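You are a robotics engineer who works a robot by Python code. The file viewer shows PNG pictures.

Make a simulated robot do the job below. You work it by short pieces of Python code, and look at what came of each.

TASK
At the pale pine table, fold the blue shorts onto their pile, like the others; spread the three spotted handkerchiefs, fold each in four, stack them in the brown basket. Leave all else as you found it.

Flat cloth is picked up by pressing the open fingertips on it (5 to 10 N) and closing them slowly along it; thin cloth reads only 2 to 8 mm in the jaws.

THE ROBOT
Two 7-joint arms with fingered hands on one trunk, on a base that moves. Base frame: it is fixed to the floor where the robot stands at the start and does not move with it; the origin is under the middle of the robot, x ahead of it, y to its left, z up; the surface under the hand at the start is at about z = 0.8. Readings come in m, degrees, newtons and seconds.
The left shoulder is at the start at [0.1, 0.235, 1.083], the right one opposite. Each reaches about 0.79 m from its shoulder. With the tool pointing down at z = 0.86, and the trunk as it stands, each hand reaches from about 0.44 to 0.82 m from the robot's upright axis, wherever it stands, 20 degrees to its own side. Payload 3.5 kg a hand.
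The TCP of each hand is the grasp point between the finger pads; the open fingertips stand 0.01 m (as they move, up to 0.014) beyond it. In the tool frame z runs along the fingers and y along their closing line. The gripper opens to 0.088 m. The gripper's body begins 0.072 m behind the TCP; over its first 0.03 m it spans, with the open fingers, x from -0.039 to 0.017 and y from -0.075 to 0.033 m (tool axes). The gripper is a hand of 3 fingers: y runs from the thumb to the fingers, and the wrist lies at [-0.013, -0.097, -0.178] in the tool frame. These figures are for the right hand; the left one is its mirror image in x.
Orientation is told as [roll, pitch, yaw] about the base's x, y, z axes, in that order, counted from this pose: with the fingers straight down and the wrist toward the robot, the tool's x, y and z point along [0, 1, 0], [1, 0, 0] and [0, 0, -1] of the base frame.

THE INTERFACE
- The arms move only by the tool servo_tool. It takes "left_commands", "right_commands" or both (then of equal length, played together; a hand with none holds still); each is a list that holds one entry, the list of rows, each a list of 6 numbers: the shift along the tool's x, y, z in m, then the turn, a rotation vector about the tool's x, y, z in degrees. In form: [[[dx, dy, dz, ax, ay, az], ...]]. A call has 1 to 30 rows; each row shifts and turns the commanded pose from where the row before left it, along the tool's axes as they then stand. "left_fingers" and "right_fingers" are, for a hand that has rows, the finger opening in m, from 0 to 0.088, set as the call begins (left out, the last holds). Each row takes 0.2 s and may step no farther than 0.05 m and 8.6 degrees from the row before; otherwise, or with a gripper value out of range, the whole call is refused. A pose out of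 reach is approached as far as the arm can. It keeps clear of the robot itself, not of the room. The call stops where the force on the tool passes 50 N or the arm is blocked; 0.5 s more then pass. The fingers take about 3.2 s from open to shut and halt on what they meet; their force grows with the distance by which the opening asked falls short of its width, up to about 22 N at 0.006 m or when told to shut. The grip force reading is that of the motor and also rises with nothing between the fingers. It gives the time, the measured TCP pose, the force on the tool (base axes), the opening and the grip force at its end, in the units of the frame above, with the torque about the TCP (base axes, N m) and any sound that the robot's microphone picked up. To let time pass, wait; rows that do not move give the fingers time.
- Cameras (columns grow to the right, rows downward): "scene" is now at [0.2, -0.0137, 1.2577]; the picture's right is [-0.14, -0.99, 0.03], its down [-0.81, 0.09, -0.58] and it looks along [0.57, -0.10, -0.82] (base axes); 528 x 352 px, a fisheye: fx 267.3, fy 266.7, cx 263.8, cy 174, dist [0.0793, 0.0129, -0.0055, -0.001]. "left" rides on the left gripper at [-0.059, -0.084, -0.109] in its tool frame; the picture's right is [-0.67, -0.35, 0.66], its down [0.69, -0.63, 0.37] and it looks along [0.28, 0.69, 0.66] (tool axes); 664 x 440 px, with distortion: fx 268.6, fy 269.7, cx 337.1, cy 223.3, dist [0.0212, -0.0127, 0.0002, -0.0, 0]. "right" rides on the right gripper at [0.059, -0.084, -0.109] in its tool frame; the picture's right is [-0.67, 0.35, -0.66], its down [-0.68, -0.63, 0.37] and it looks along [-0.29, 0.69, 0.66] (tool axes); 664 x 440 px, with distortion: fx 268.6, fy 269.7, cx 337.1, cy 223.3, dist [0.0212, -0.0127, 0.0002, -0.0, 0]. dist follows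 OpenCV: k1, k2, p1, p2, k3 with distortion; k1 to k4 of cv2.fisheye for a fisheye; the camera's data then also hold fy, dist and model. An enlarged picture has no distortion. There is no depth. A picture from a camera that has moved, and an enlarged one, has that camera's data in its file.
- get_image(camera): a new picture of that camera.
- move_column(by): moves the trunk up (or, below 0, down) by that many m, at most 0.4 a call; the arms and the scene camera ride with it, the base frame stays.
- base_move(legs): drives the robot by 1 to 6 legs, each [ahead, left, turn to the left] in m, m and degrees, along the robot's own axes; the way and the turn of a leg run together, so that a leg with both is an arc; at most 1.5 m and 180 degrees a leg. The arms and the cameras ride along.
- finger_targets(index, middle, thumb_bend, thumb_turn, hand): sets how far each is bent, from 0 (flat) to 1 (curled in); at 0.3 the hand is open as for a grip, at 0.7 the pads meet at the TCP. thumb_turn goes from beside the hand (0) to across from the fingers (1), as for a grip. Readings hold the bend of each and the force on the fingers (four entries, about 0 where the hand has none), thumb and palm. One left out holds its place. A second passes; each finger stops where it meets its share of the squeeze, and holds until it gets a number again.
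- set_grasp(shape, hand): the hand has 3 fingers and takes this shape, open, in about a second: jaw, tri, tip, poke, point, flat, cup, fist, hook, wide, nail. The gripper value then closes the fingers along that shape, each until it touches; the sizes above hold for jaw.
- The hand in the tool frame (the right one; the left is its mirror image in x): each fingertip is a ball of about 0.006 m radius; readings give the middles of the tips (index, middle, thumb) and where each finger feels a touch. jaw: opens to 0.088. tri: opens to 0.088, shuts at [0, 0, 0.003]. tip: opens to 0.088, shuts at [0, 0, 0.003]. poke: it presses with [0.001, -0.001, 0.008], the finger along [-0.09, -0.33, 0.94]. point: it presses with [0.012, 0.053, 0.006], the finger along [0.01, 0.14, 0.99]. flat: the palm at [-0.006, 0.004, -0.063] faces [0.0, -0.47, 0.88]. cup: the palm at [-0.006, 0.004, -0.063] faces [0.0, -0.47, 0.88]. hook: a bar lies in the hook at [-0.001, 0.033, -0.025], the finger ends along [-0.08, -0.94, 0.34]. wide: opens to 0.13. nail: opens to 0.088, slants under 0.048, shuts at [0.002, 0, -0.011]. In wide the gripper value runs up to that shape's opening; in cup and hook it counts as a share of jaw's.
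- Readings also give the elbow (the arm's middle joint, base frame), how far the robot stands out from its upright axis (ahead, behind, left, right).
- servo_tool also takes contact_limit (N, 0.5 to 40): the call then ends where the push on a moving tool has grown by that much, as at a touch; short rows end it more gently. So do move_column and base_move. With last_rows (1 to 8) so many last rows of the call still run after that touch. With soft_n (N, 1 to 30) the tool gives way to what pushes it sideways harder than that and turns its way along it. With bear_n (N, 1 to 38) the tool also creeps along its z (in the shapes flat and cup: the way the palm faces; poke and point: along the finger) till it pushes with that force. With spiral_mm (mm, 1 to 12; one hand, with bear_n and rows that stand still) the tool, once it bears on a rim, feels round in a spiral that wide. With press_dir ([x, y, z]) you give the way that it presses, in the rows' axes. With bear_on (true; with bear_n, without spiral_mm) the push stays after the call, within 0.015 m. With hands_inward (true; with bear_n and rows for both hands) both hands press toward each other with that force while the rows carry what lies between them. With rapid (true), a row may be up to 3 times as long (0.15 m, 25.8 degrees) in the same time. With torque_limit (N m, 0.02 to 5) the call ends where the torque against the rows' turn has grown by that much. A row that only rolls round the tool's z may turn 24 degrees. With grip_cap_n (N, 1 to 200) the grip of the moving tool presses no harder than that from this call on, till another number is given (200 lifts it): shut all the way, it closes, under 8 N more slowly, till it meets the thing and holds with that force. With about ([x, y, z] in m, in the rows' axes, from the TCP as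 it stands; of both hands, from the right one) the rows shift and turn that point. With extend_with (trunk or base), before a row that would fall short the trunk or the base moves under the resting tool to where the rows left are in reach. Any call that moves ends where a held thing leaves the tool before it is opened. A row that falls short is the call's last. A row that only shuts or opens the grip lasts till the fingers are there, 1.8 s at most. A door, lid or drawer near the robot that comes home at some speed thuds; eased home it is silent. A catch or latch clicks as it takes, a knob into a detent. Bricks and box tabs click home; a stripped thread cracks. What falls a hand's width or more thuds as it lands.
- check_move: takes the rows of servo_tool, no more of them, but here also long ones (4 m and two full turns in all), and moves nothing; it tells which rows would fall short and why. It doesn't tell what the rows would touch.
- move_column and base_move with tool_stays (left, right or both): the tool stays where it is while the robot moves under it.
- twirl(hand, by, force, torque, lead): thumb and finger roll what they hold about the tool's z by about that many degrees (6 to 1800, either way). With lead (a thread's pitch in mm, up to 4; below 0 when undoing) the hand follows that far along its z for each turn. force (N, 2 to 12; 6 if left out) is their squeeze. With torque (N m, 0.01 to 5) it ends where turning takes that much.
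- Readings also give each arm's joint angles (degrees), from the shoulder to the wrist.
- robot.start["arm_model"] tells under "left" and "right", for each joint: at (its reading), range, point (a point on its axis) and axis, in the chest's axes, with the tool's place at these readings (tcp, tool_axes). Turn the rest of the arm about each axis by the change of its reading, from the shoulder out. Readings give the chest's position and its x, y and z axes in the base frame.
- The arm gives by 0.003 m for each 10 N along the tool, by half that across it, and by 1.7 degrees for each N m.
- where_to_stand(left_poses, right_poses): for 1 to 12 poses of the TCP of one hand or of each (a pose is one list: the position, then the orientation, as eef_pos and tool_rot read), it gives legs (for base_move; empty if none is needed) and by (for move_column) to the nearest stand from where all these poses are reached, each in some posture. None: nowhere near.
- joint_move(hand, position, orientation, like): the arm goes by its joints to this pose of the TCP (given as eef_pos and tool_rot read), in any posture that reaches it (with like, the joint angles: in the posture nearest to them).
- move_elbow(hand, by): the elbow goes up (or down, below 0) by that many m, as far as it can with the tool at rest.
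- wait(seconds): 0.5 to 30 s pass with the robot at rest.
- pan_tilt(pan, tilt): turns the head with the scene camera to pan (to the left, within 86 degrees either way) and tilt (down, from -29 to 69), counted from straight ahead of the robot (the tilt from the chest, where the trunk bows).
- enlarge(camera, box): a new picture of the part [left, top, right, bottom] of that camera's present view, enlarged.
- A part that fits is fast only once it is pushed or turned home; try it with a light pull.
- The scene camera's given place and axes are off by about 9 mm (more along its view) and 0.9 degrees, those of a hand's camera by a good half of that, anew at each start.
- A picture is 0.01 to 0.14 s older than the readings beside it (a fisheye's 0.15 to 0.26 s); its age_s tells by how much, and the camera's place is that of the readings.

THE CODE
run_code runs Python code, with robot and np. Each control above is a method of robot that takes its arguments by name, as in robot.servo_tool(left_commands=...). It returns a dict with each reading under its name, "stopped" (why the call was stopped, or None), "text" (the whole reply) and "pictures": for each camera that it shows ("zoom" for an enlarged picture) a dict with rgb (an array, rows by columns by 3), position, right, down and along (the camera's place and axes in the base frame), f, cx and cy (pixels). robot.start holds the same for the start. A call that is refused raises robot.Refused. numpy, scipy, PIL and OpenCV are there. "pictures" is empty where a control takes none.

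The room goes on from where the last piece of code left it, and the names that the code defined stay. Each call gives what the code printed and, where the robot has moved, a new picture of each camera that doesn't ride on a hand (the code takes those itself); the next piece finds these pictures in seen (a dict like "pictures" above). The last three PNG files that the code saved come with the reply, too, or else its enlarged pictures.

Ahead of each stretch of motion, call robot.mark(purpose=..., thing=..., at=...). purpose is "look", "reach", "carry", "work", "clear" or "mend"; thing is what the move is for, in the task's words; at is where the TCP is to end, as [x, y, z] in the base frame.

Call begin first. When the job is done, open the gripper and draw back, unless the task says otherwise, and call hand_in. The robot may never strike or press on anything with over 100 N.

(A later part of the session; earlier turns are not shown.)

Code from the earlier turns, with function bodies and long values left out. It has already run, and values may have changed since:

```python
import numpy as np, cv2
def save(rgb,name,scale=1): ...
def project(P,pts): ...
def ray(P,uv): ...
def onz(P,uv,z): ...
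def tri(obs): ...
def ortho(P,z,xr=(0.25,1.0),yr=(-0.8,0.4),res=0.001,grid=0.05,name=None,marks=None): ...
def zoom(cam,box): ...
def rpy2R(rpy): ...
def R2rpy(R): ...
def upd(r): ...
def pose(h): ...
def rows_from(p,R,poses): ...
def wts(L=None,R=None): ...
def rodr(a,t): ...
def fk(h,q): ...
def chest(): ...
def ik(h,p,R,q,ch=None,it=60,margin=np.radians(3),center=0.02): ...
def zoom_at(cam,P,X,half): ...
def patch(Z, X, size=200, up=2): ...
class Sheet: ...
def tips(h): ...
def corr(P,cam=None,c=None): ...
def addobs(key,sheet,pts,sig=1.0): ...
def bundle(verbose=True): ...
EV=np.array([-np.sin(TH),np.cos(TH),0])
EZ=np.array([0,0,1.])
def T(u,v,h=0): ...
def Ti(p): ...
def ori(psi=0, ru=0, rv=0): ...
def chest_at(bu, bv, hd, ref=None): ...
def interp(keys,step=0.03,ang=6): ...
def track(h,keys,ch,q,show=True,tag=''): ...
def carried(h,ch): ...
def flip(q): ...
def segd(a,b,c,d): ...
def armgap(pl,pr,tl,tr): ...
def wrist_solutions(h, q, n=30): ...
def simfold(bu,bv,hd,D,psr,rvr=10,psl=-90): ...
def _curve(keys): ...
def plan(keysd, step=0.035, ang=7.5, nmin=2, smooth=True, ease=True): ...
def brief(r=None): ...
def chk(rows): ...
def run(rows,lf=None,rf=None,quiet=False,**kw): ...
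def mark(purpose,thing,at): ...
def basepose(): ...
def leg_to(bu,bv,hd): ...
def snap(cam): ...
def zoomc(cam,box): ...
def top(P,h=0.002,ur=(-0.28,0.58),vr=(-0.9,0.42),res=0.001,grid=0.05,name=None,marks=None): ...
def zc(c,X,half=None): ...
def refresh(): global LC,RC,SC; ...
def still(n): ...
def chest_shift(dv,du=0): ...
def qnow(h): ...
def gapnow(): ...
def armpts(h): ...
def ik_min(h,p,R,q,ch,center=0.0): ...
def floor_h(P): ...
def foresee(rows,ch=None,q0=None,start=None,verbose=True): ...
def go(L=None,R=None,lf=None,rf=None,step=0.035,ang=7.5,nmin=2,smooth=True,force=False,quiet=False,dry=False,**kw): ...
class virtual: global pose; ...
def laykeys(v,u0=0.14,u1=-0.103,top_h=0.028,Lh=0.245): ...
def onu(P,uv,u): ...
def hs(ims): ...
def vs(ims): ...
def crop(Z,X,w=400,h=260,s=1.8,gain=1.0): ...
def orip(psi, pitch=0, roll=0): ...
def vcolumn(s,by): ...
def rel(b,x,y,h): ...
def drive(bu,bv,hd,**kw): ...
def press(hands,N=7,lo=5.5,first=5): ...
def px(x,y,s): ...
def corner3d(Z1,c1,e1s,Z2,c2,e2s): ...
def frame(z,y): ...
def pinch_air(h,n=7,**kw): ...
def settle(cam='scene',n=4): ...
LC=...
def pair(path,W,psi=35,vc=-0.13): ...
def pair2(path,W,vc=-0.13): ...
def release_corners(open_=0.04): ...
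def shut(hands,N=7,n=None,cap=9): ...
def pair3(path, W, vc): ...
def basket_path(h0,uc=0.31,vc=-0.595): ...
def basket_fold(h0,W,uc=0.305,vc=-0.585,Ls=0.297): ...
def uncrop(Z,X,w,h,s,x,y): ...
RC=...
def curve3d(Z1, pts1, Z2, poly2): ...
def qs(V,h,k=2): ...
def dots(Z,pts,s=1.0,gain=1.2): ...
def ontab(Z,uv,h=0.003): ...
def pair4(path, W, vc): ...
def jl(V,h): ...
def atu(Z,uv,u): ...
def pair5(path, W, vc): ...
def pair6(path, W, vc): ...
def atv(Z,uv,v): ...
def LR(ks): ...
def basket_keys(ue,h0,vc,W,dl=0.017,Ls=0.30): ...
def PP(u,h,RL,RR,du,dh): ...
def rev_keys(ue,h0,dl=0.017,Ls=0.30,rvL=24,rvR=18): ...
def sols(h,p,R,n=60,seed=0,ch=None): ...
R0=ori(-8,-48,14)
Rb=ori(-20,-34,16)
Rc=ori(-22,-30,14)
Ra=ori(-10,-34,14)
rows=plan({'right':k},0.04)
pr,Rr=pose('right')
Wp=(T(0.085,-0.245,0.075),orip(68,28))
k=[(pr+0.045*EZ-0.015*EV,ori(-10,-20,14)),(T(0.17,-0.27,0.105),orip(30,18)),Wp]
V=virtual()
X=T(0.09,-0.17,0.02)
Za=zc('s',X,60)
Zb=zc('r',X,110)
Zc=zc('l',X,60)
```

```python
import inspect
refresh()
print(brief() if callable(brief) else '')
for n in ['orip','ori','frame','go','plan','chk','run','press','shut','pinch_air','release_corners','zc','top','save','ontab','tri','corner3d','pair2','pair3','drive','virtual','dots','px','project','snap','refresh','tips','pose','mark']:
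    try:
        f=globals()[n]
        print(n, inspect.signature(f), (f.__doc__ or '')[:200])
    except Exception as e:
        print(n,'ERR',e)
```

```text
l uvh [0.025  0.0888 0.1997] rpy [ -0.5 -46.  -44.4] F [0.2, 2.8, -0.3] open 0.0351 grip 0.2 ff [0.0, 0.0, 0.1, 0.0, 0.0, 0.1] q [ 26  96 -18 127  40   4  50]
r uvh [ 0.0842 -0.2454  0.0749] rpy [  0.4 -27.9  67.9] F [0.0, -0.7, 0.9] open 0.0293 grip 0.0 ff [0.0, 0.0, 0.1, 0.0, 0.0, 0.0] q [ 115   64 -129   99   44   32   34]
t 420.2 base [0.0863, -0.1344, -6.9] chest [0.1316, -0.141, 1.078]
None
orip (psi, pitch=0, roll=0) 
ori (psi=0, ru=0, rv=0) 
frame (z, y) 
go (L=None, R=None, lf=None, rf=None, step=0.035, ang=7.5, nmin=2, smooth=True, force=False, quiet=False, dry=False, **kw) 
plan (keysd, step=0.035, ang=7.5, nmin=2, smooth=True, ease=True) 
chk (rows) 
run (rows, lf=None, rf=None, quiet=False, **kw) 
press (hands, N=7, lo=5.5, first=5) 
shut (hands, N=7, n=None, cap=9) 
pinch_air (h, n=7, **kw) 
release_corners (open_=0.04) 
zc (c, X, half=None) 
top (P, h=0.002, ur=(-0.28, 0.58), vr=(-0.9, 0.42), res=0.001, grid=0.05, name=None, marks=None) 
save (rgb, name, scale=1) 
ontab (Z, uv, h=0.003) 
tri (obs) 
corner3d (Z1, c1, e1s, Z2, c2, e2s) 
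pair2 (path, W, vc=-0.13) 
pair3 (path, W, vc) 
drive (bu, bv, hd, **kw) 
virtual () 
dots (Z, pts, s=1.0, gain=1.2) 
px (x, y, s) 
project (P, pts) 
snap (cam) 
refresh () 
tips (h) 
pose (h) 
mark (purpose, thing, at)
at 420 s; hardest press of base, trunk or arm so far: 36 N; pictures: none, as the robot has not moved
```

```python
save(SC['rgb'],'sc.png',2)
save(LC['rgb'],'lc.png',1.5)
save(RC['rgb'],'rc.png',1.5)
import dis
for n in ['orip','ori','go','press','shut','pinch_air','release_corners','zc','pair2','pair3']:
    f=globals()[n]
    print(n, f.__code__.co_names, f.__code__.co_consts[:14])
```

```text
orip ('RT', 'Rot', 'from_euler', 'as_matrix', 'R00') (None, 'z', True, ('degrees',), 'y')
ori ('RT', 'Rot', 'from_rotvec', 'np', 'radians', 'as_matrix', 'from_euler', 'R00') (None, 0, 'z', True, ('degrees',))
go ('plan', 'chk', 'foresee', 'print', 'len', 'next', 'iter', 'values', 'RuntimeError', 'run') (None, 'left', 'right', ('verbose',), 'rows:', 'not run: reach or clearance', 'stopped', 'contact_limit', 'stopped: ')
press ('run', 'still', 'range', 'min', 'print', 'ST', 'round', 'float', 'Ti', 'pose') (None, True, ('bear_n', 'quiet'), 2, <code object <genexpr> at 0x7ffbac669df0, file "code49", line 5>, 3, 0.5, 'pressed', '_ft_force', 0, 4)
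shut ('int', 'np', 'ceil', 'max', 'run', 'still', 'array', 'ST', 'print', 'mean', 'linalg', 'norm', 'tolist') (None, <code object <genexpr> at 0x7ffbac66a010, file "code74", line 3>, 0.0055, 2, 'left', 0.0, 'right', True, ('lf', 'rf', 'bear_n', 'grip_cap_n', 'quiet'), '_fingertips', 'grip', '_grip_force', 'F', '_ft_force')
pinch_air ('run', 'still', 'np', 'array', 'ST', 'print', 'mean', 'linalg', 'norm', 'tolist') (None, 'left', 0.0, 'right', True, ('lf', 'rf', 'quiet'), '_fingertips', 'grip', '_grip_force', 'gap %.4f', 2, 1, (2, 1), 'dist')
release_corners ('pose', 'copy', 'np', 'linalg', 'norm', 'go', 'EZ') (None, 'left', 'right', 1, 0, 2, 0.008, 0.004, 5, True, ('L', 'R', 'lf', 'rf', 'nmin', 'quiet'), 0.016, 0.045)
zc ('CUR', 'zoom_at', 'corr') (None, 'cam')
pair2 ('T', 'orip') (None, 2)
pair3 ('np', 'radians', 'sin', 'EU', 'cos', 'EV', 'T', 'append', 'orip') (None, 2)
at 420 s; hardest press of base, trunk or arm so far: 36 N; pictures: sc.png, lc.png, rc.png
```

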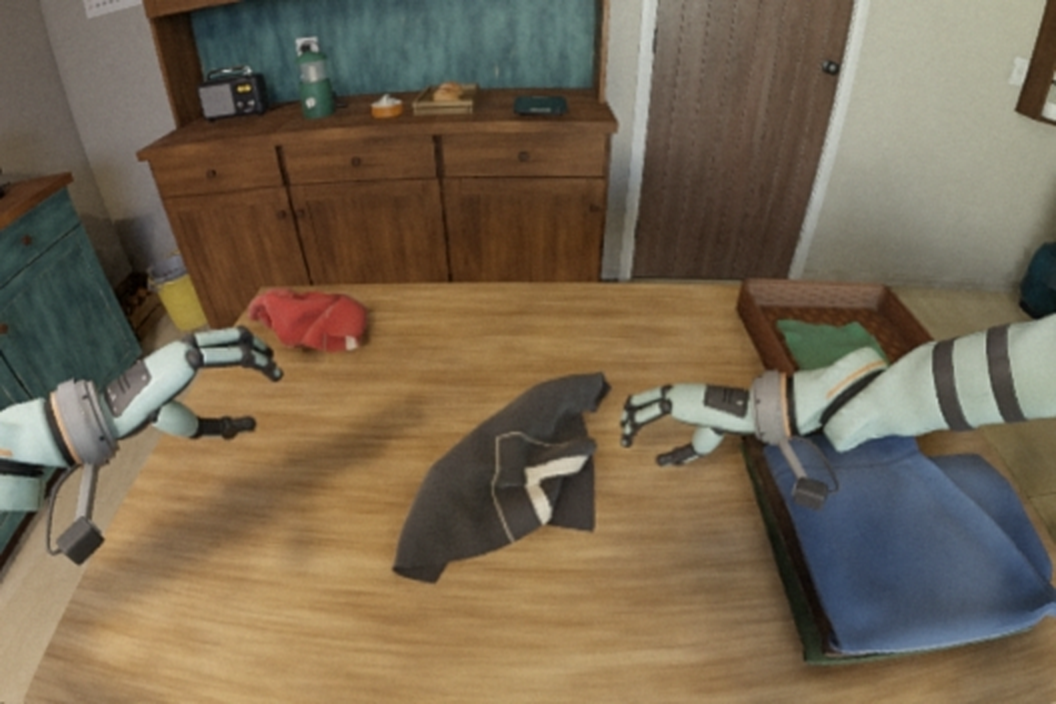

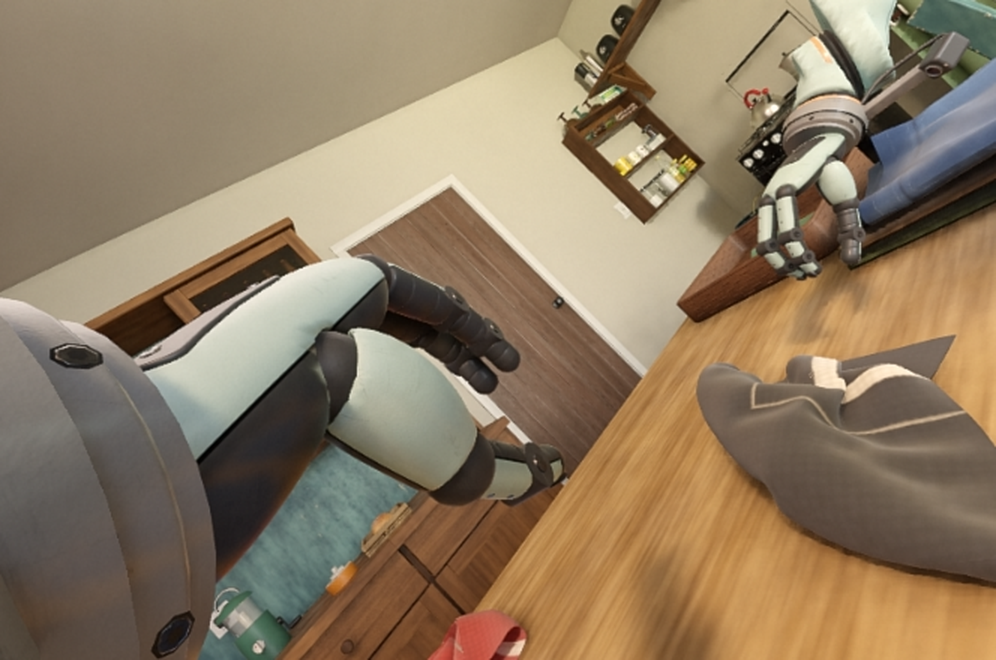

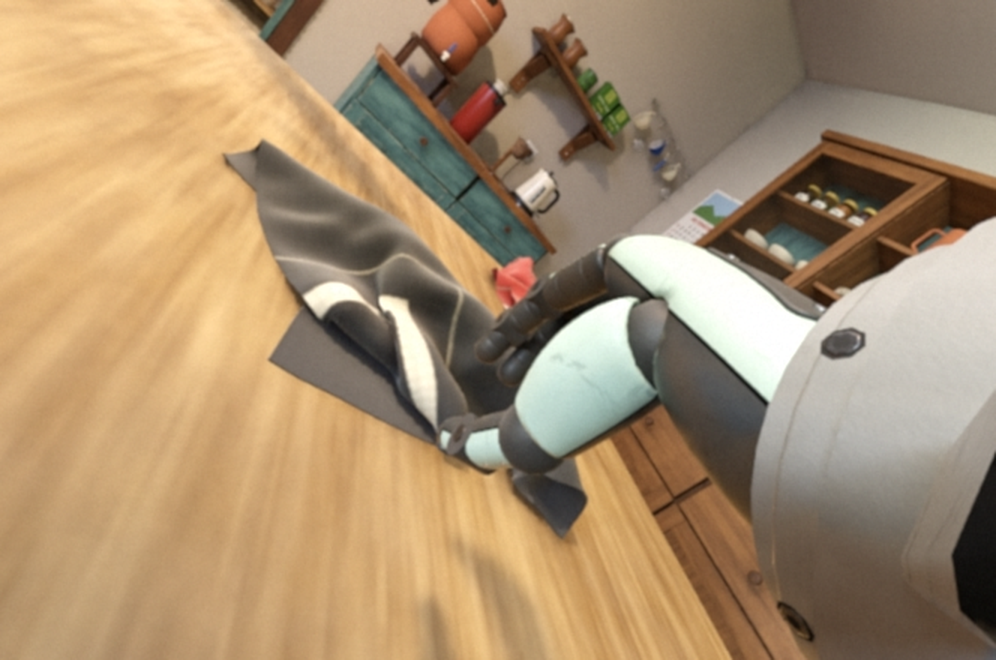

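```python
Zs=zc('s',T(0.10,-0.12,0.01),70)
Zr=zc('r',T(0.08,-0.14,0.01),130)
Zl=zc('l',T(0.10,-0.14,0.01),100)
def gam(rgb,g=0.6):
    return (255*(np.clip(rgb/255.,0,1)**g)).astype(np.uint8)
print(Zs['rgb'].shape,Zr['rgb'].shape,Zl['rgb'].shape)
save(gam(Zs['rgb']),'zs.png',1.5);save(gam(Zr['rgb']),'zr.png',1.5);save(gam(Zl['rgb']),'zl.png',1.5)
```

```text
(528, 528, 3) (441, 664, 3) (441, 664, 3)
at 420 s; hardest press of base, trunk or arm so far: 36 N; pictures: zs.png, zr.png, zl.png
```

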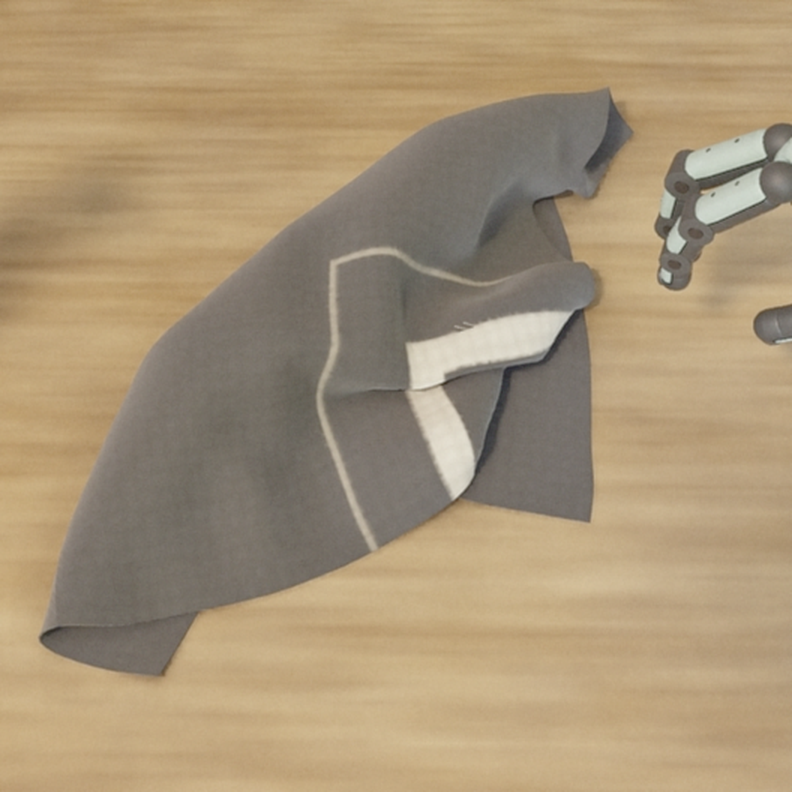

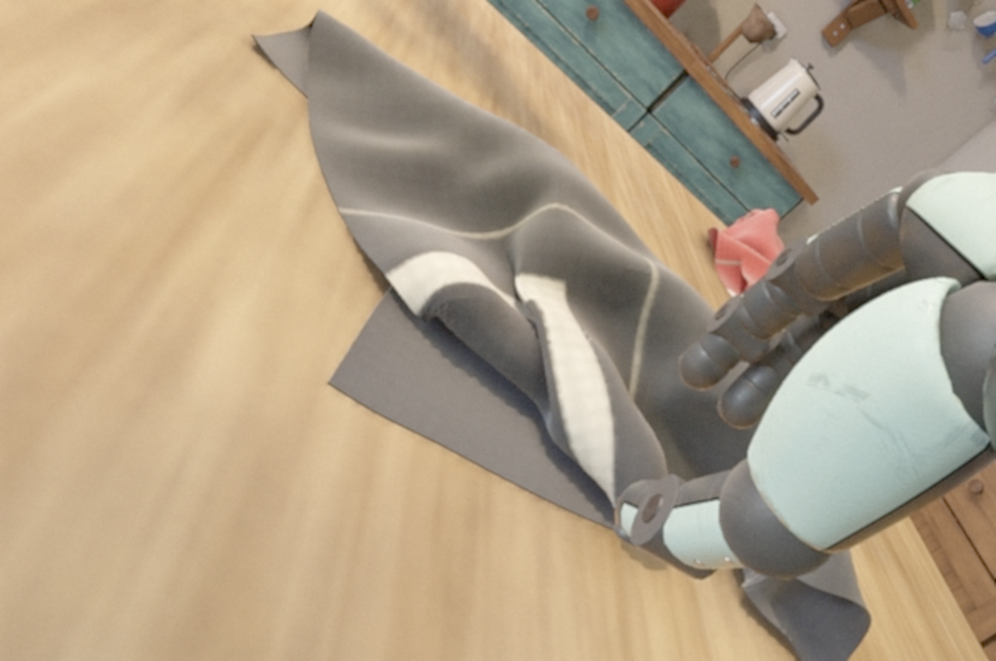

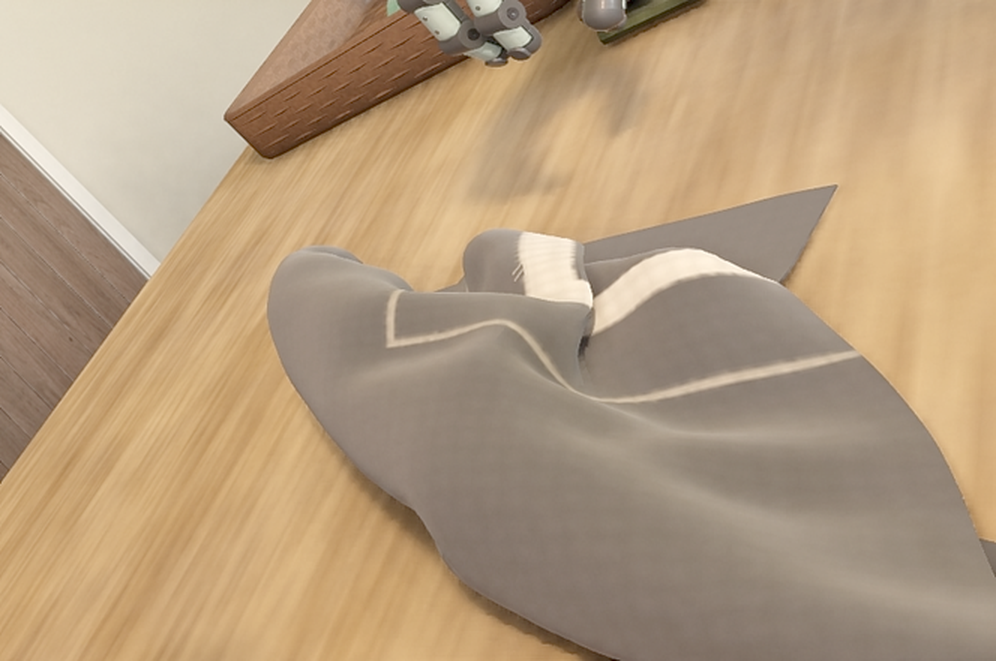

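```python
Zs=zc('s',T(0.14,-0.18,0.015),36)
Zr=zc('r',T(0.085,-0.16,0.012),55)
Zr2=zc('r',T(0.23,-0.23,0.012),55)
def st(rgb,lo=20,hi=190):
    return (255*np.clip((rgb.astype(float)-lo)/(hi-lo),0,1)**0.8).astype(np.uint8)
save(st(Zs['rgb']),'zs.png',1.8);save(st(Zr['rgb']),'zr.png',1.5);save(st(Zr2['rgb']),'zr2.png',1.5)
```

```text
at 420 s; hardest press of base, trunk or arm so far: 36 N; pictures: zs.png, zr.png, zr2.png
```

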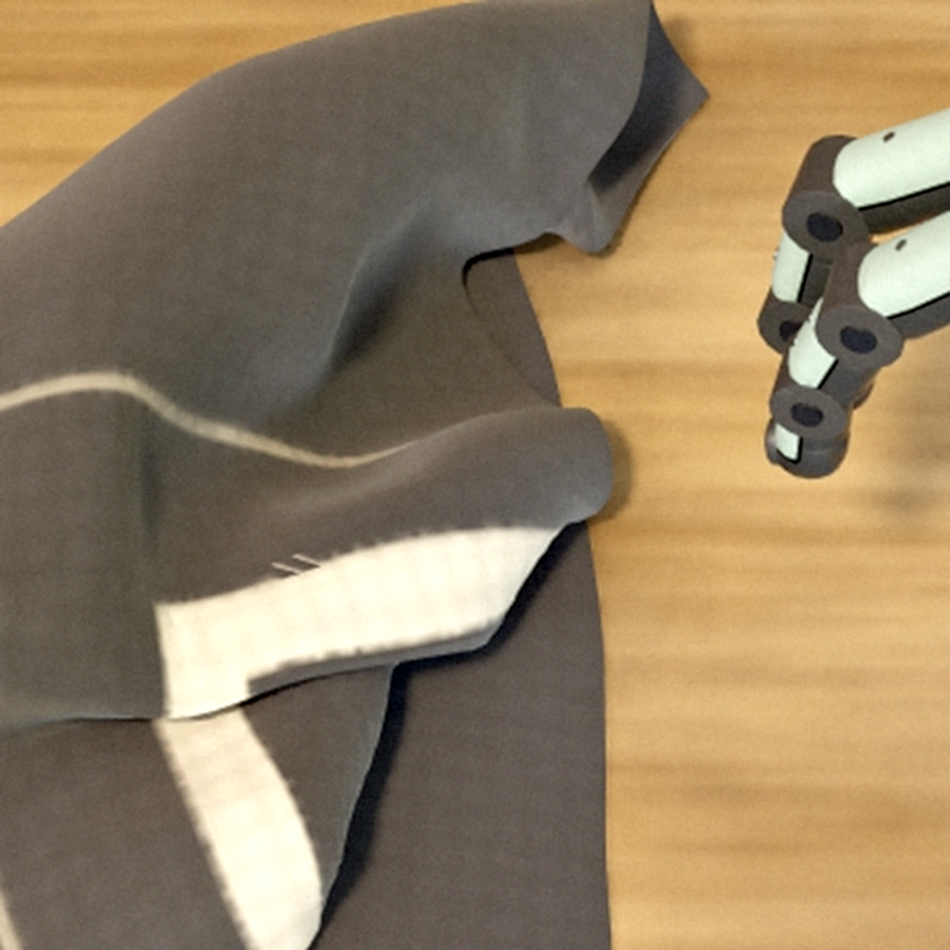

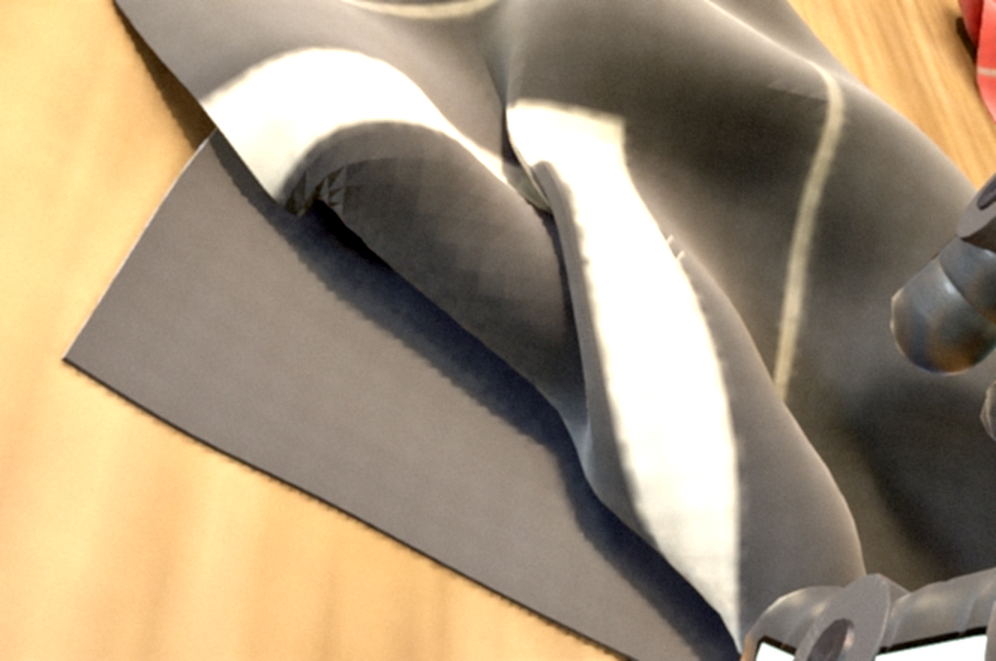

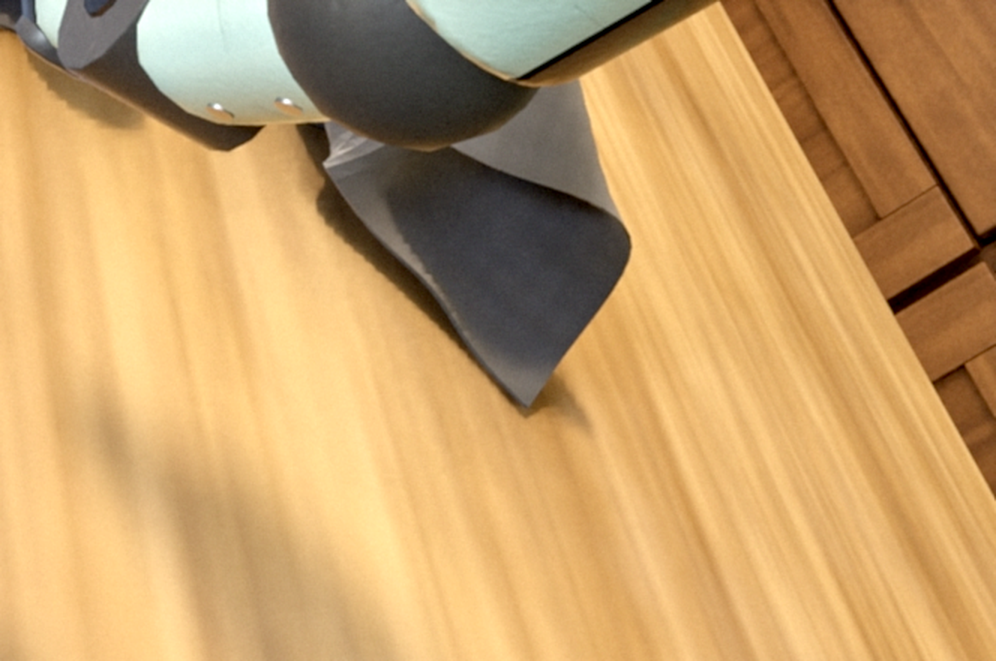

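```python
Zs=zc('s',T(-0.005,-0.025,0.01),24)
Zr=zc('r',T(-0.01,-0.025,0.01),38)
Zs2=zc('s',T(0.07,-0.175,0.005),26)
save(st(Zs['rgb']),'zs.png',1.8);save(st(Zr['rgb']),'zr.png',1.5);save(st(Zs2['rgb']),'zs2.png',1.8)
print(Ti(Zs['position']),Ti(Zr['position']),Ti(LC['position']))
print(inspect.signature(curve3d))
```

```text
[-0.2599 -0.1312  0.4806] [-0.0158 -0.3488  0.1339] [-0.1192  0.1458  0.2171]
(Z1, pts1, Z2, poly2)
at 420 s; hardest press of base, trunk or arm so far: 36 N; pictures: zs.png, zr.png, zs2.png
```

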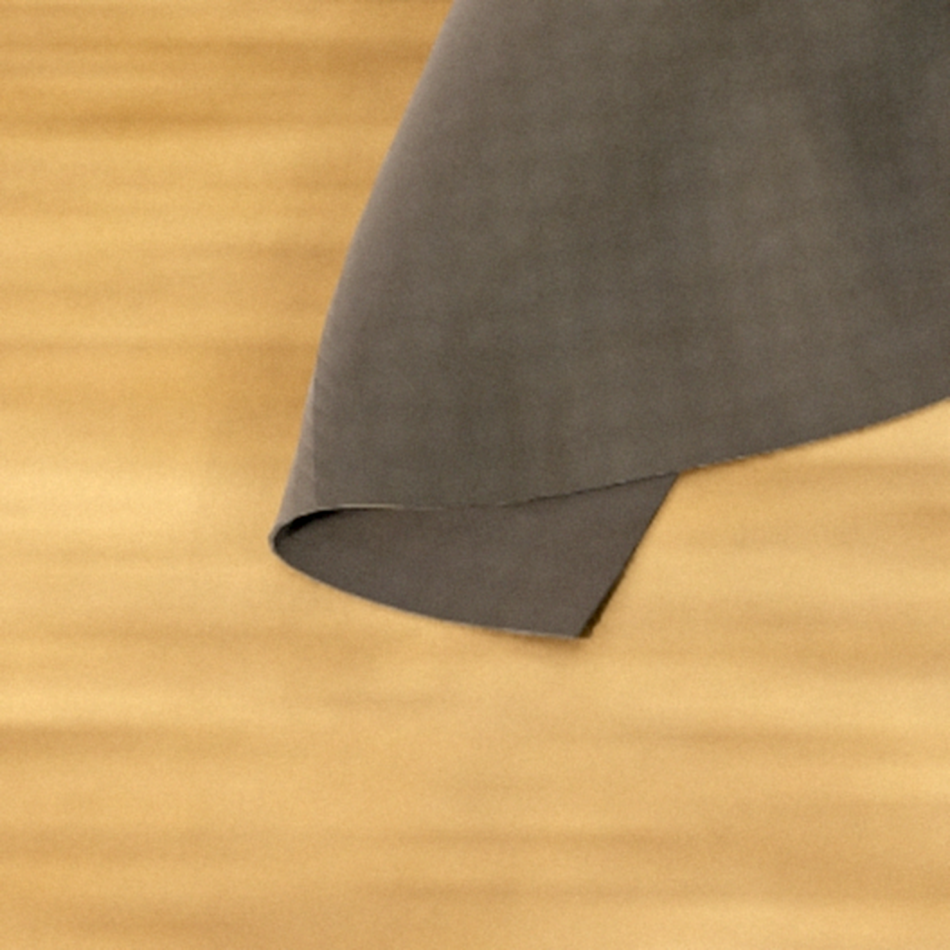

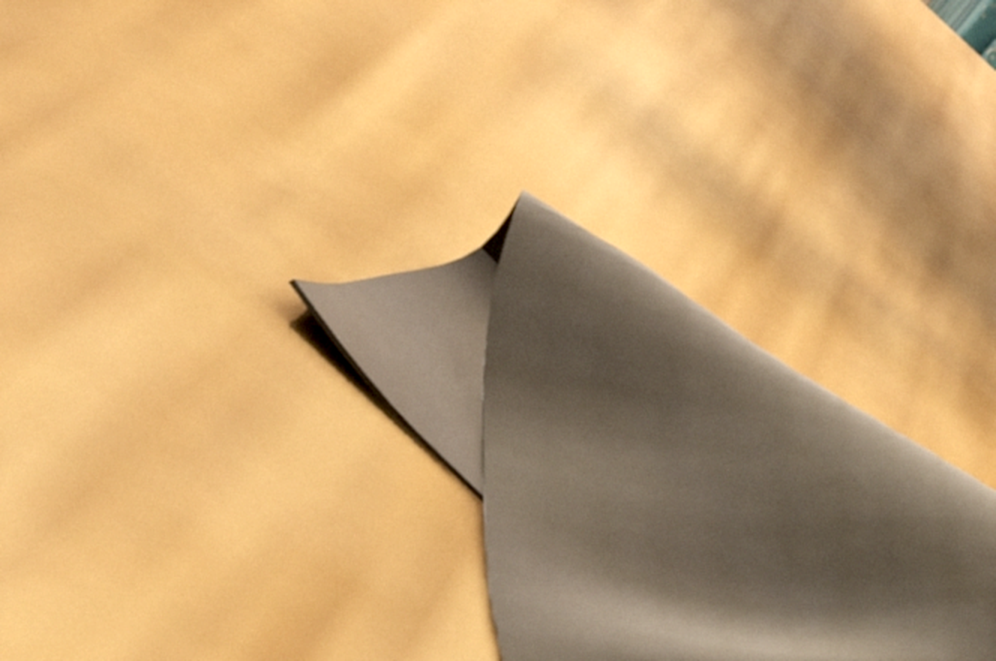

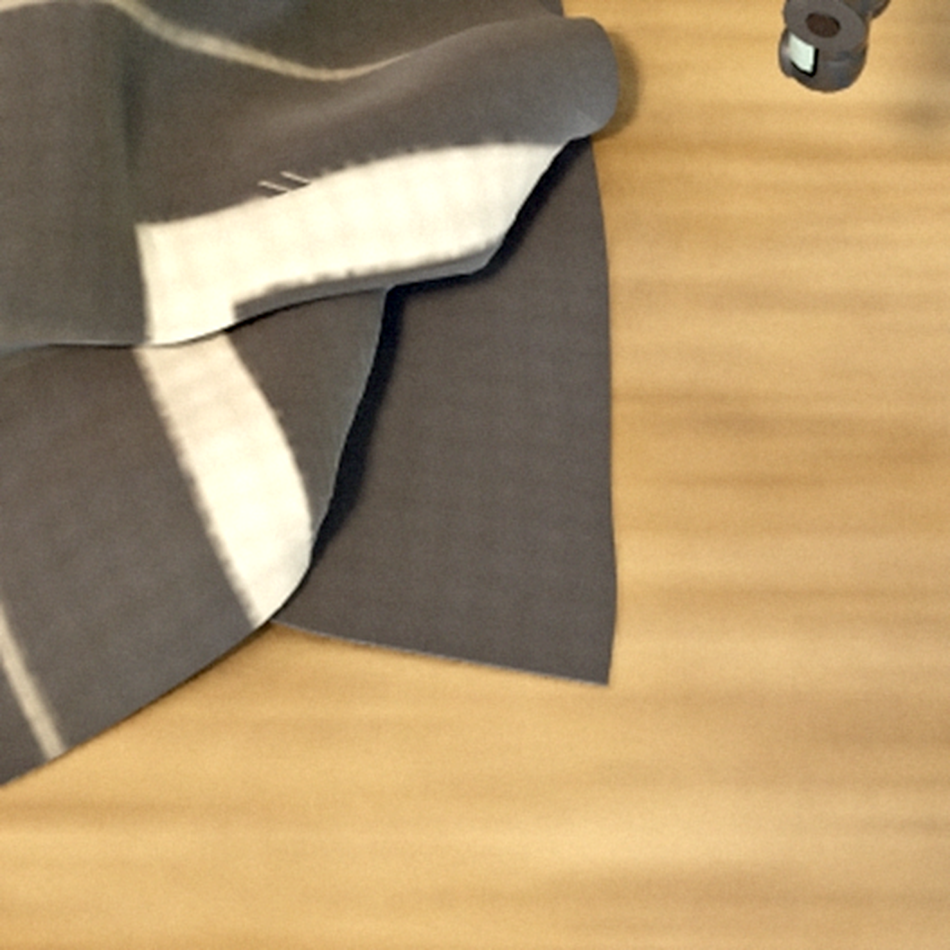

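```python
r=tri([(Zs,px(582,637,1.8)),(Zr,px(291,282,1.5))])
print(r, Ti(r[0]) if isinstance(r,tuple) else Ti(r))
def P(Z,x,y,s,h=0.003):
    p=ontab(Z,px(x,y,s),h); return np.round(p,4)
print('shadow tip r',P(Zr,289,324,1.5,0.0),'shadow s',P(Zs,588,640,1.8,0.0))
es=[(582,637),(520,632),(450,620),(380,601),(320,580),(285,560),(272,542),(285,524),(320,510),(400,506),(500,502),(600,486),(680,471),(800,442),(940,402)]
er=[(291,282),(320,284),(360,281),(400,273),(440,266),(480,249),(500,229),(515,205),(523,192),(512,225),(497,265),(488,330),(484,420),(483,500),(490,580),(498,655)]
for x,y in es: print((x,y),P(Zs,x,y,1.8,0.003),P(Zs,x,y,1.8,0.015))
print('r')
for x,y in er: print((x,y),P(Zr,x,y,1.5,0.003),P(Zr,x,y,1.5,0.015))
print('C1')
for x,y in [(608,685),(616,580),(610,400),(592,140),(275,622)]: print((x,y),P(Zs2,x,y,1.8,0.002))
for x,y in [(310,570),(345,450),(385,290),(485,270),(560,145),(615,100)]: print('roll',(x,y),P(Zs2,x,y,1.8,0.012),P(Zs2,x,y,1.8,0.02))
```

```text
(array([ 0.5524, -0.1031,  0.8048]), [array([-0.2, -1.5]), array([-2.5, -0.5])]) [-0.0274 -0.0402  0.0058]
shadow tip r [-0.0253 -0.0361  0.    ] shadow s [-0.0254 -0.0401  0.    ]
(582, 637) [-0.0265 -0.0397  0.003 ] [-0.0323 -0.042   0.015 ]
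(520, 632) [-0.0258 -0.0312  0.003 ] [-0.0317 -0.0337  0.015 ]
(450, 620) [-0.0242 -0.0214  0.003 ] [-0.0301 -0.0241  0.015 ]
(380, 601) [-0.0216 -0.0113  0.003 ] [-0.0276 -0.0143  0.015 ]
(320, 580) [-0.0187 -0.0025  0.003 ] [-0.0248 -0.0057  0.015 ]
(285, 560) [-0.0159  0.003   0.003 ] [-0.022  -0.0004  0.015 ]
(272, 542) [-0.0134  0.0053  0.003 ] [-0.0196  0.0019  0.015 ]
(285, 524) [-0.0108  0.0041  0.003 ] [-0.017   0.0007  0.015 ]
(320, 510) [-0.0087 -0.0004  0.003 ] [-0.015  -0.0037  0.015 ]
(400, 506) [-0.0081 -0.0115  0.003 ] [-0.0144 -0.0145  0.015 ]
(500, 502) [-0.0074 -0.0254  0.003 ] [-0.0138 -0.0281  0.015 ]
(600, 486) [-0.005  -0.0391  0.003 ] [-0.0115 -0.0414  0.015 ]
(680, 471) [-0.0028 -0.0501  0.003 ] [-0.0093 -0.0521  0.015 ]
(800, 442) [ 0.0016 -0.0666  0.003 ] [-0.005  -0.0682  0.015 ]
(940, 402) [ 0.0077 -0.0861  0.003 ] [ 0.001  -0.0872  0.015 ]
r
(291, 282) [-0.0274 -0.0331  0.003 ] [-0.0264 -0.062   0.015 ]
(320, 284) [-0.0255 -0.0285  0.003 ] [-0.0246 -0.0579  0.015 ]
(360, 281) [-0.023  -0.0205  0.003 ] [-0.0223 -0.0506  0.015 ]
(400, 273) [-0.0207 -0.0107  0.003 ] [-0.0202 -0.0417  0.015 ]
(440, 266) [-0.0182 -0.0005  0.003 ] [-0.0179 -0.0324  0.015 ]
(480, 249) [-0.0161  0.0134  0.003 ] [-0.0161 -0.0198  0.015 ]
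(500, 229) [-0.0158  0.0243  0.003 ] [-0.0158 -0.0099  0.015 ]
(515, 205) [-0.0161  0.0359  0.003 ] [-0.0161  0.0007  0.015 ]
(523, 192) [-0.0163  0.0424  0.003 ] [-0.0162  0.0066  0.015 ]
(512, 225) [-0.015   0.0286  0.003 ] [-0.0151 -0.006   0.015 ]
(497, 265) [-0.0137  0.0125  0.003 ] [-0.0139 -0.0206  0.015 ]
(488, 330) [-0.0106 -0.0082  0.003 ] [-0.011  -0.0395  0.015 ]
(484, 420) [-0.006  -0.0326  0.003 ] [-0.0069 -0.0615  0.015 ]
(483, 500) [-0.002  -0.0517  0.003 ] [-0.0033 -0.0789  0.015 ]
(490, 580) [ 0.0022 -0.0681  0.003 ] [ 0.0005 -0.0938  0.015 ]
(498, 655) [ 0.0059 -0.0822  0.003 ] [ 0.0039 -0.1067  0.015 ]
C1
(608, 685) [ 0.0337 -0.1947  0.002 ]
(616, 580) [ 0.0514 -0.1976  0.002 ]
(610, 400) [ 0.0841 -0.1997  0.002 ]
(592, 140) [ 0.137  -0.2016  0.002 ]
(275, 622) [ 0.044  -0.1454  0.002 ]
roll (310, 570) [ 0.0465 -0.1505  0.012 ] [ 0.0412 -0.1502  0.02  ]
roll (345, 450) [ 0.0676 -0.1565  0.012 ] [ 0.062  -0.1561  0.02  ]
roll (385, 290) [ 0.0978 -0.164   0.012 ] [ 0.0917 -0.1634  0.02  ]
roll (485, 270) [ 0.1018 -0.1804  0.012 ] [ 0.0957 -0.1796  0.02  ]
roll (560, 145) [ 0.1277 -0.1947  0.012 ] [ 0.121  -0.1936  0.02  ]
roll (615, 100) [ 0.1374 -0.2048  0.012 ] [ 0.1306 -0.2036  0.02  ]
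at 420 s; hardest press of base, trunk or arm so far: 36 N; pictures: none, as the robot has not moved
```

```python
Zr=zc('r',T(0.115,-0.185,0.016),50)
Zl=zc('l',T(0.115,-0.175,0.02),36)
save(st(Zr['rgb']),'zr.png',1.5);save(st(Zl['rgb'],20,230),'zl.png',1.5)
```

```text
at 420 s; hardest press of base, trunk or arm so far: 36 N; pictures: zr.png, zl.png
```

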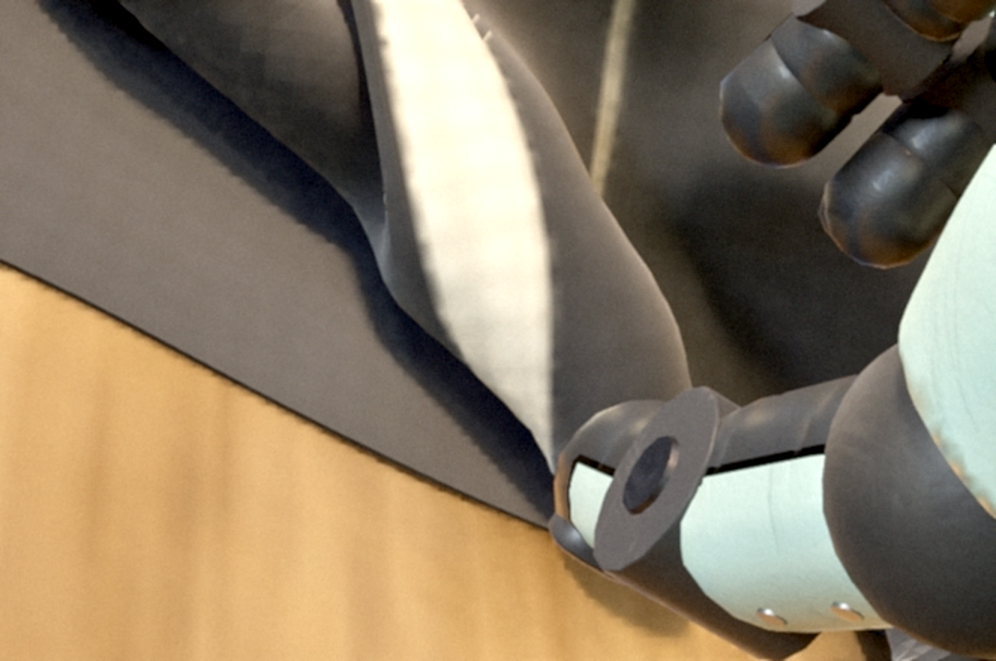

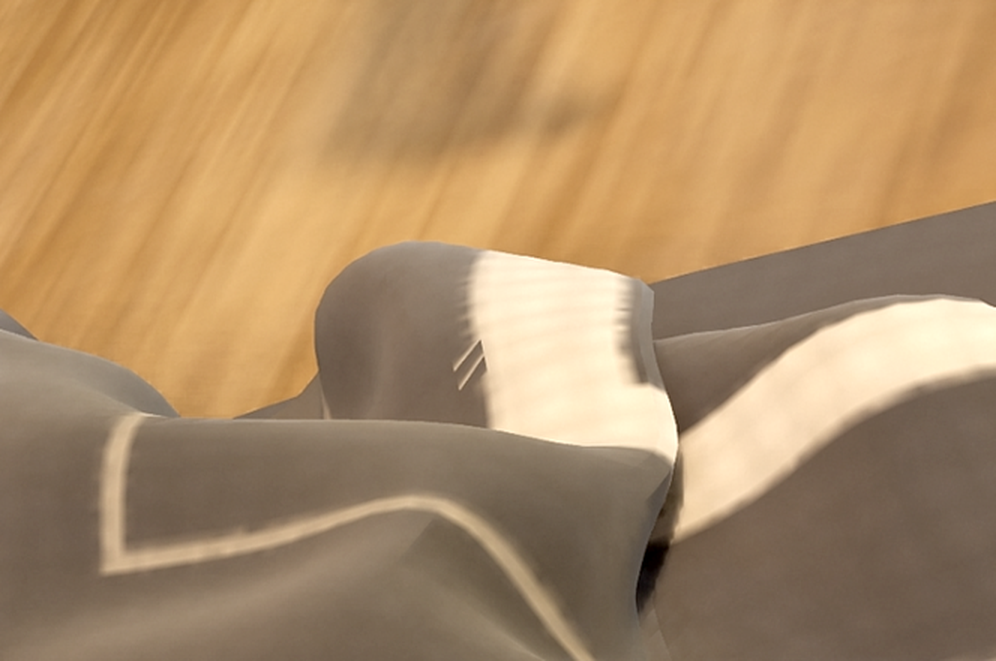

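```python
def TR(*obs):
    r=tri(list(obs)); return np.round(Ti(r[0]),4),[np.round(e,1).tolist() for e in r[1]]
print('stripe outer',TR((Zs2,px(560,145,1.8)),(Zr,px(553,468,1.5))))
print('stripe inner',TR((Zs2,px(503,237,1.8)),(Zr,px(460,355,1.5))))
print('fold',TR((Zs2,px(485,270,1.8)),(Zr,px(395,298,1.5))))
print('tick',TR((Zs2,px(283,174,1.8)),(Zl,px(460,390,1.5))))
print('tick r',TR((Zs2,px(305,183,1.8)),(Zr,px(485,40,1.5)),(Zl,px(483,355,1.5))))
for x,y in [(590,135),(612,115),(618,70),(605,30),(580,16)]: print('mouth',(x,y),P(Zs2,x,y,1.8,0.004),P(Zs2,x,y,1.8,0.015))
for x,y in [(315,320),(340,272),(400,243),(485,250),(630,278)]: print('sil',(x,y),P(Zl,x,y,1.5,0.015),P(Zl,x,y,1.5,0.022))
```

```text
stripe outer (array([ 0.1311, -0.1953,  0.0079]), [[0.0, -0.2], [-0.3, -0.0]])
stripe inner (array([ 0.1134, -0.1845,  0.0084]), [[0.7, -5.7], [-8.7, -0.4]])
fold (array([ 0.1038, -0.1807,  0.0097]), [[0.0, -0.4], [-0.5, -0.0]])
tick (array([ 0.1064, -0.1475,  0.0297]), [[0.3, 1.6], [-2.8, -0.3]])
tick r (array([ 0.1024, -0.1506,  0.0323]), [[-0.7, 1.8], [-0.6, 1.1], [-3.7, -1.7]])
mouth (590, 135) [ 0.1365 -0.2011  0.004 ] [ 0.1273 -0.1995  0.015 ]
mouth (612, 115) [ 0.1409 -0.2052  0.004 ] [ 0.1316 -0.2035  0.015 ]
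mouth (618, 70) [ 0.1509 -0.2072  0.004 ] [ 0.1414 -0.2055  0.015 ]
mouth (605, 30) [ 0.1601 -0.2058  0.004 ] [ 0.1504 -0.2041  0.015 ]
mouth (580, 16) [ 0.1633 -0.2017  0.004 ] [ 0.1536 -0.2001  0.015 ]
sil (315, 320) [ 0.1559 -0.2001  0.015 ] [ 0.1463 -0.1881  0.022 ]
sil (340, 272) [ 0.1555 -0.212   0.015 ] [ 0.146  -0.1996  0.022 ]
sil (400, 243) [ 0.1462 -0.2149  0.015 ] [ 0.137  -0.2024  0.022 ]
sil (485, 250) [ 0.1296 -0.205   0.015 ] [ 0.121  -0.1928  0.022 ]
sil (630, 278) [ 0.1038 -0.1862  0.015 ] [ 0.0961 -0.1747  0.022 ]
at 420 s; hardest press of base, trunk or arm so far: 36 N; pictures: none, as the robot has not moved
```

```python
mark('reach','gray spotted handkerchief',T(0.14,-0.19,0.02))
k=[(T(0.15,-0.238,0.042),orip(98,24))]
go(R=k,rf=0.026,dry=True)
V=virtual(); V.go(R=k); print(qs(V,'right'))
```

```text
foresee {'left': {'arm': 0.254, 'cam': 0.215, 'err': np.float64(0.0), 'q': [28, 96, -21, 126, 39, 4, 50], 'elb': [-0.33, 0.4, 0.3]}, 'right': {'arm': 0.095, 'cam': 0.047, 'err': np.float64(0.0), 'q': [101, 32, -136, 33, 4, 95, 36], 'elb': [-0.08, -0.41, 0.27]}} gap 0.327
6 rows: every row is in reach
foresee {'left': {'arm': 0.254, 'cam': 0.215, 'err': np.float64(0.0), 'q': [28, 96, -21, 126, 39, 4, 50], 'elb': [-0.33, 0.4, 0.3]}, 'right': {'arm': 0.095, 'cam': 0.047, 'err': np.float64(0.0), 'q': [101, 32, -136, 33, 4, 95, 36], 'elb': [-0.08, -0.41, 0.27]}} gap 0.327
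r [[115, 61, -131, 94, 40, 37, 36], [113, 49, -135, 73, 23, 60, 40], [104, 36, -136, 42, 7, 88, 37]]
None
at 420 s; hardest press of base, trunk or arm so far: 36 N; pictures: scene
```

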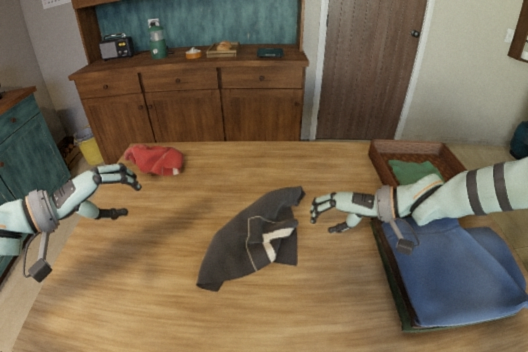

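```python
k=[(T(0.147,-0.238,0.042),orip(94,24))]
go(R=k,rf=0.026,quiet=True)
refresh()
Zr=zc('r',T(0.14,-0.195,0.014),75)
save(st(Zr['rgb']),'zr.png',1.5); save(RC['rgb'],'rc.png',1.5)
brief()
```

```text
l uvh [0.0245 0.0887 0.2   ] rpy [ -0.4 -46.  -44.6] F [1.0, 1.8, -0.9] open 0.0351 grip 0.0 ff [0.0, 0.1, 0.0, 0.0, 0.0, 0.0] q [ 26  96 -18 127  40   4  50]
r uvh [ 0.1464 -0.238   0.0431] rpy [ -0.4 -24.1  94.2] F [-0.3, 0.7, 0.0] open 0.0272 grip 0.1 ff [0.0, 0.0, 0.0, 0.0, 0.1, 0.1] q [ 102   41 -124   48   -2   80   44]
t 421.6 base [0.0863, -0.1344, -6.9] chest [0.1317, -0.1411, 1.0776]
at 422 s; hardest press of base, trunk or arm so far: 36 N; pictures: scene, zr.png, rc.png
```

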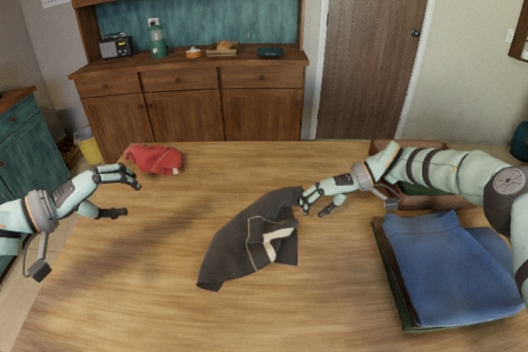

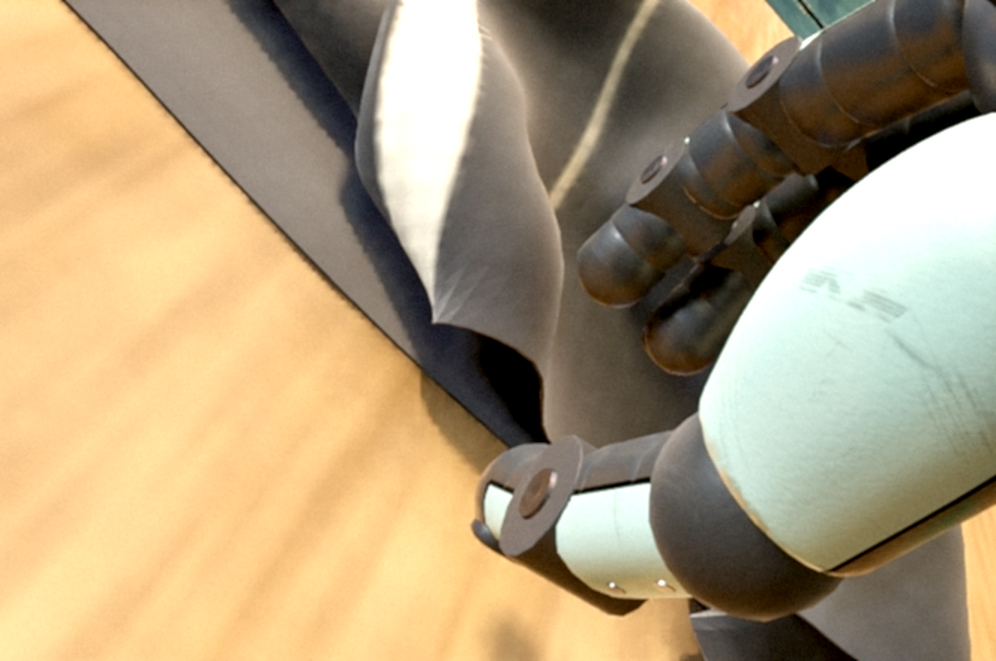

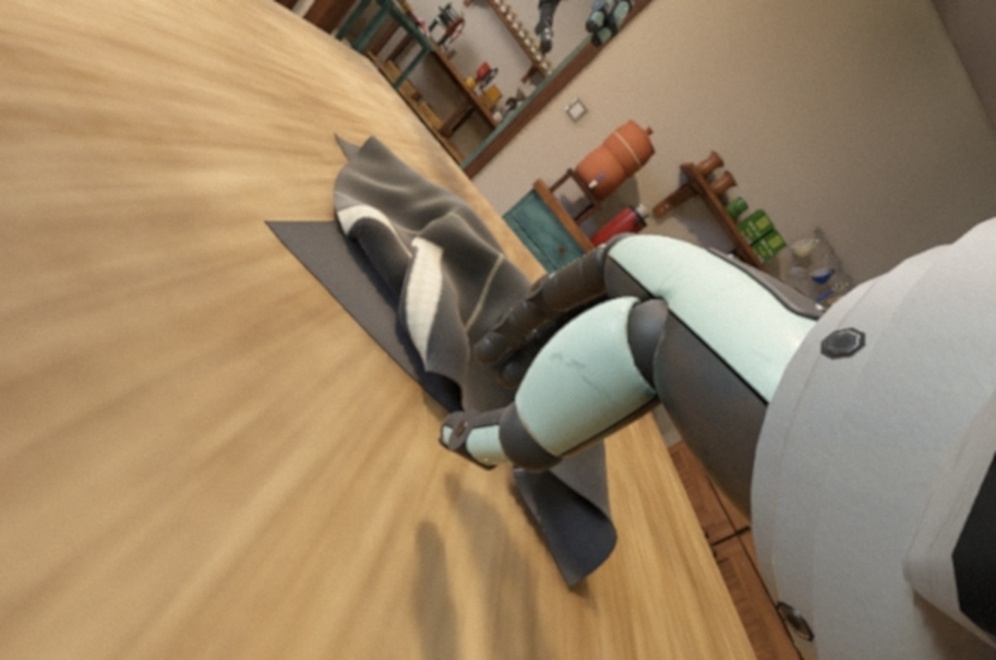

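```python
poly=[px(x,y,1.8) for x,y in [(485,270),(503,237),(530,185),(560,145),(590,135),(605,125),(614,108),(618,70),(612,42),(598,22),(580,16),(560,16)]]
pts=[px(x,y,1.5) for x,y in [(357,165),(380,215),(410,262),(430,295),(434,322),(460,325),(490,336),(520,352),(538,368),(543,395),(545,430)]]
out=curve3d(Zr,pts,Zs2,poly)
print(out)
for x,y in [(434,322),(490,336),(530,360),(543,395),(545,430)]:
    print((x,y),[P(Zr,x,y,1.5,h).tolist() for h in (0.005,0.01,0.015,0.02)])
print([ (np.round(Ti(t),4)).tolist() for t in tips('right')])
```

```text
[(array([ 0.1042, -0.1804,  0.0093]), 1.1), (array([ 0.113 , -0.1849,  0.008 ]), 0.1), (array([ 0.122 , -0.1892,  0.0081]), 0.6), (array([ 0.128 , -0.1932,  0.0086]), 0.9), (array([ 0.1317, -0.195 ,  0.0065]), 0.5), (array([ 0.1331, -0.2044,  0.015 ]), 1.2), (array([ 0.1374, -0.2049,  0.0178]), 0.5), (array([ 0.1427, -0.2042,  0.0192]), 0.9), (array([ 0.147 , -0.2032,  0.0189]), 0.2), (array([ 0.1513, -0.2026,  0.0158]), 0.9), (array([ 0.1565, -0.2021,  0.0111]), 0.4)]
(434, 322) [[0.1322, -0.1924, 0.005], [0.1307, -0.2008, 0.01], [0.1292, -0.2093, 0.015], [0.1277, -0.2177, 0.02]]
(490, 336) [[0.1425, -0.182, 0.005], [0.1405, -0.191, 0.01], [0.1385, -0.1999, 0.015], [0.1366, -0.2089, 0.02]]
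(530, 360) [[0.1518, -0.1777, 0.005], [0.1494, -0.1869, 0.01], [0.147, -0.196, 0.015], [0.1445, -0.2052, 0.02]]
(543, 395) [[0.1571, -0.1835, 0.005], [0.1544, -0.1924, 0.01], [0.1517, -0.2013, 0.015], [0.149, -0.2102, 0.02]]
(545, 430) [[0.1599, -0.1918, 0.005], [0.1571, -0.2003, 0.01], [0.1543, -0.2088, 0.015], [0.1515, -0.2173, 0.02]]
[[0.14, -0.22, 0.0482], [0.1531, -0.2198, 0.048], [0.1477, -0.2546, 0.0329]]
at 422 s; hardest press of base, trunk or arm so far: 36 N; pictures: none, as the robot has not moved
```

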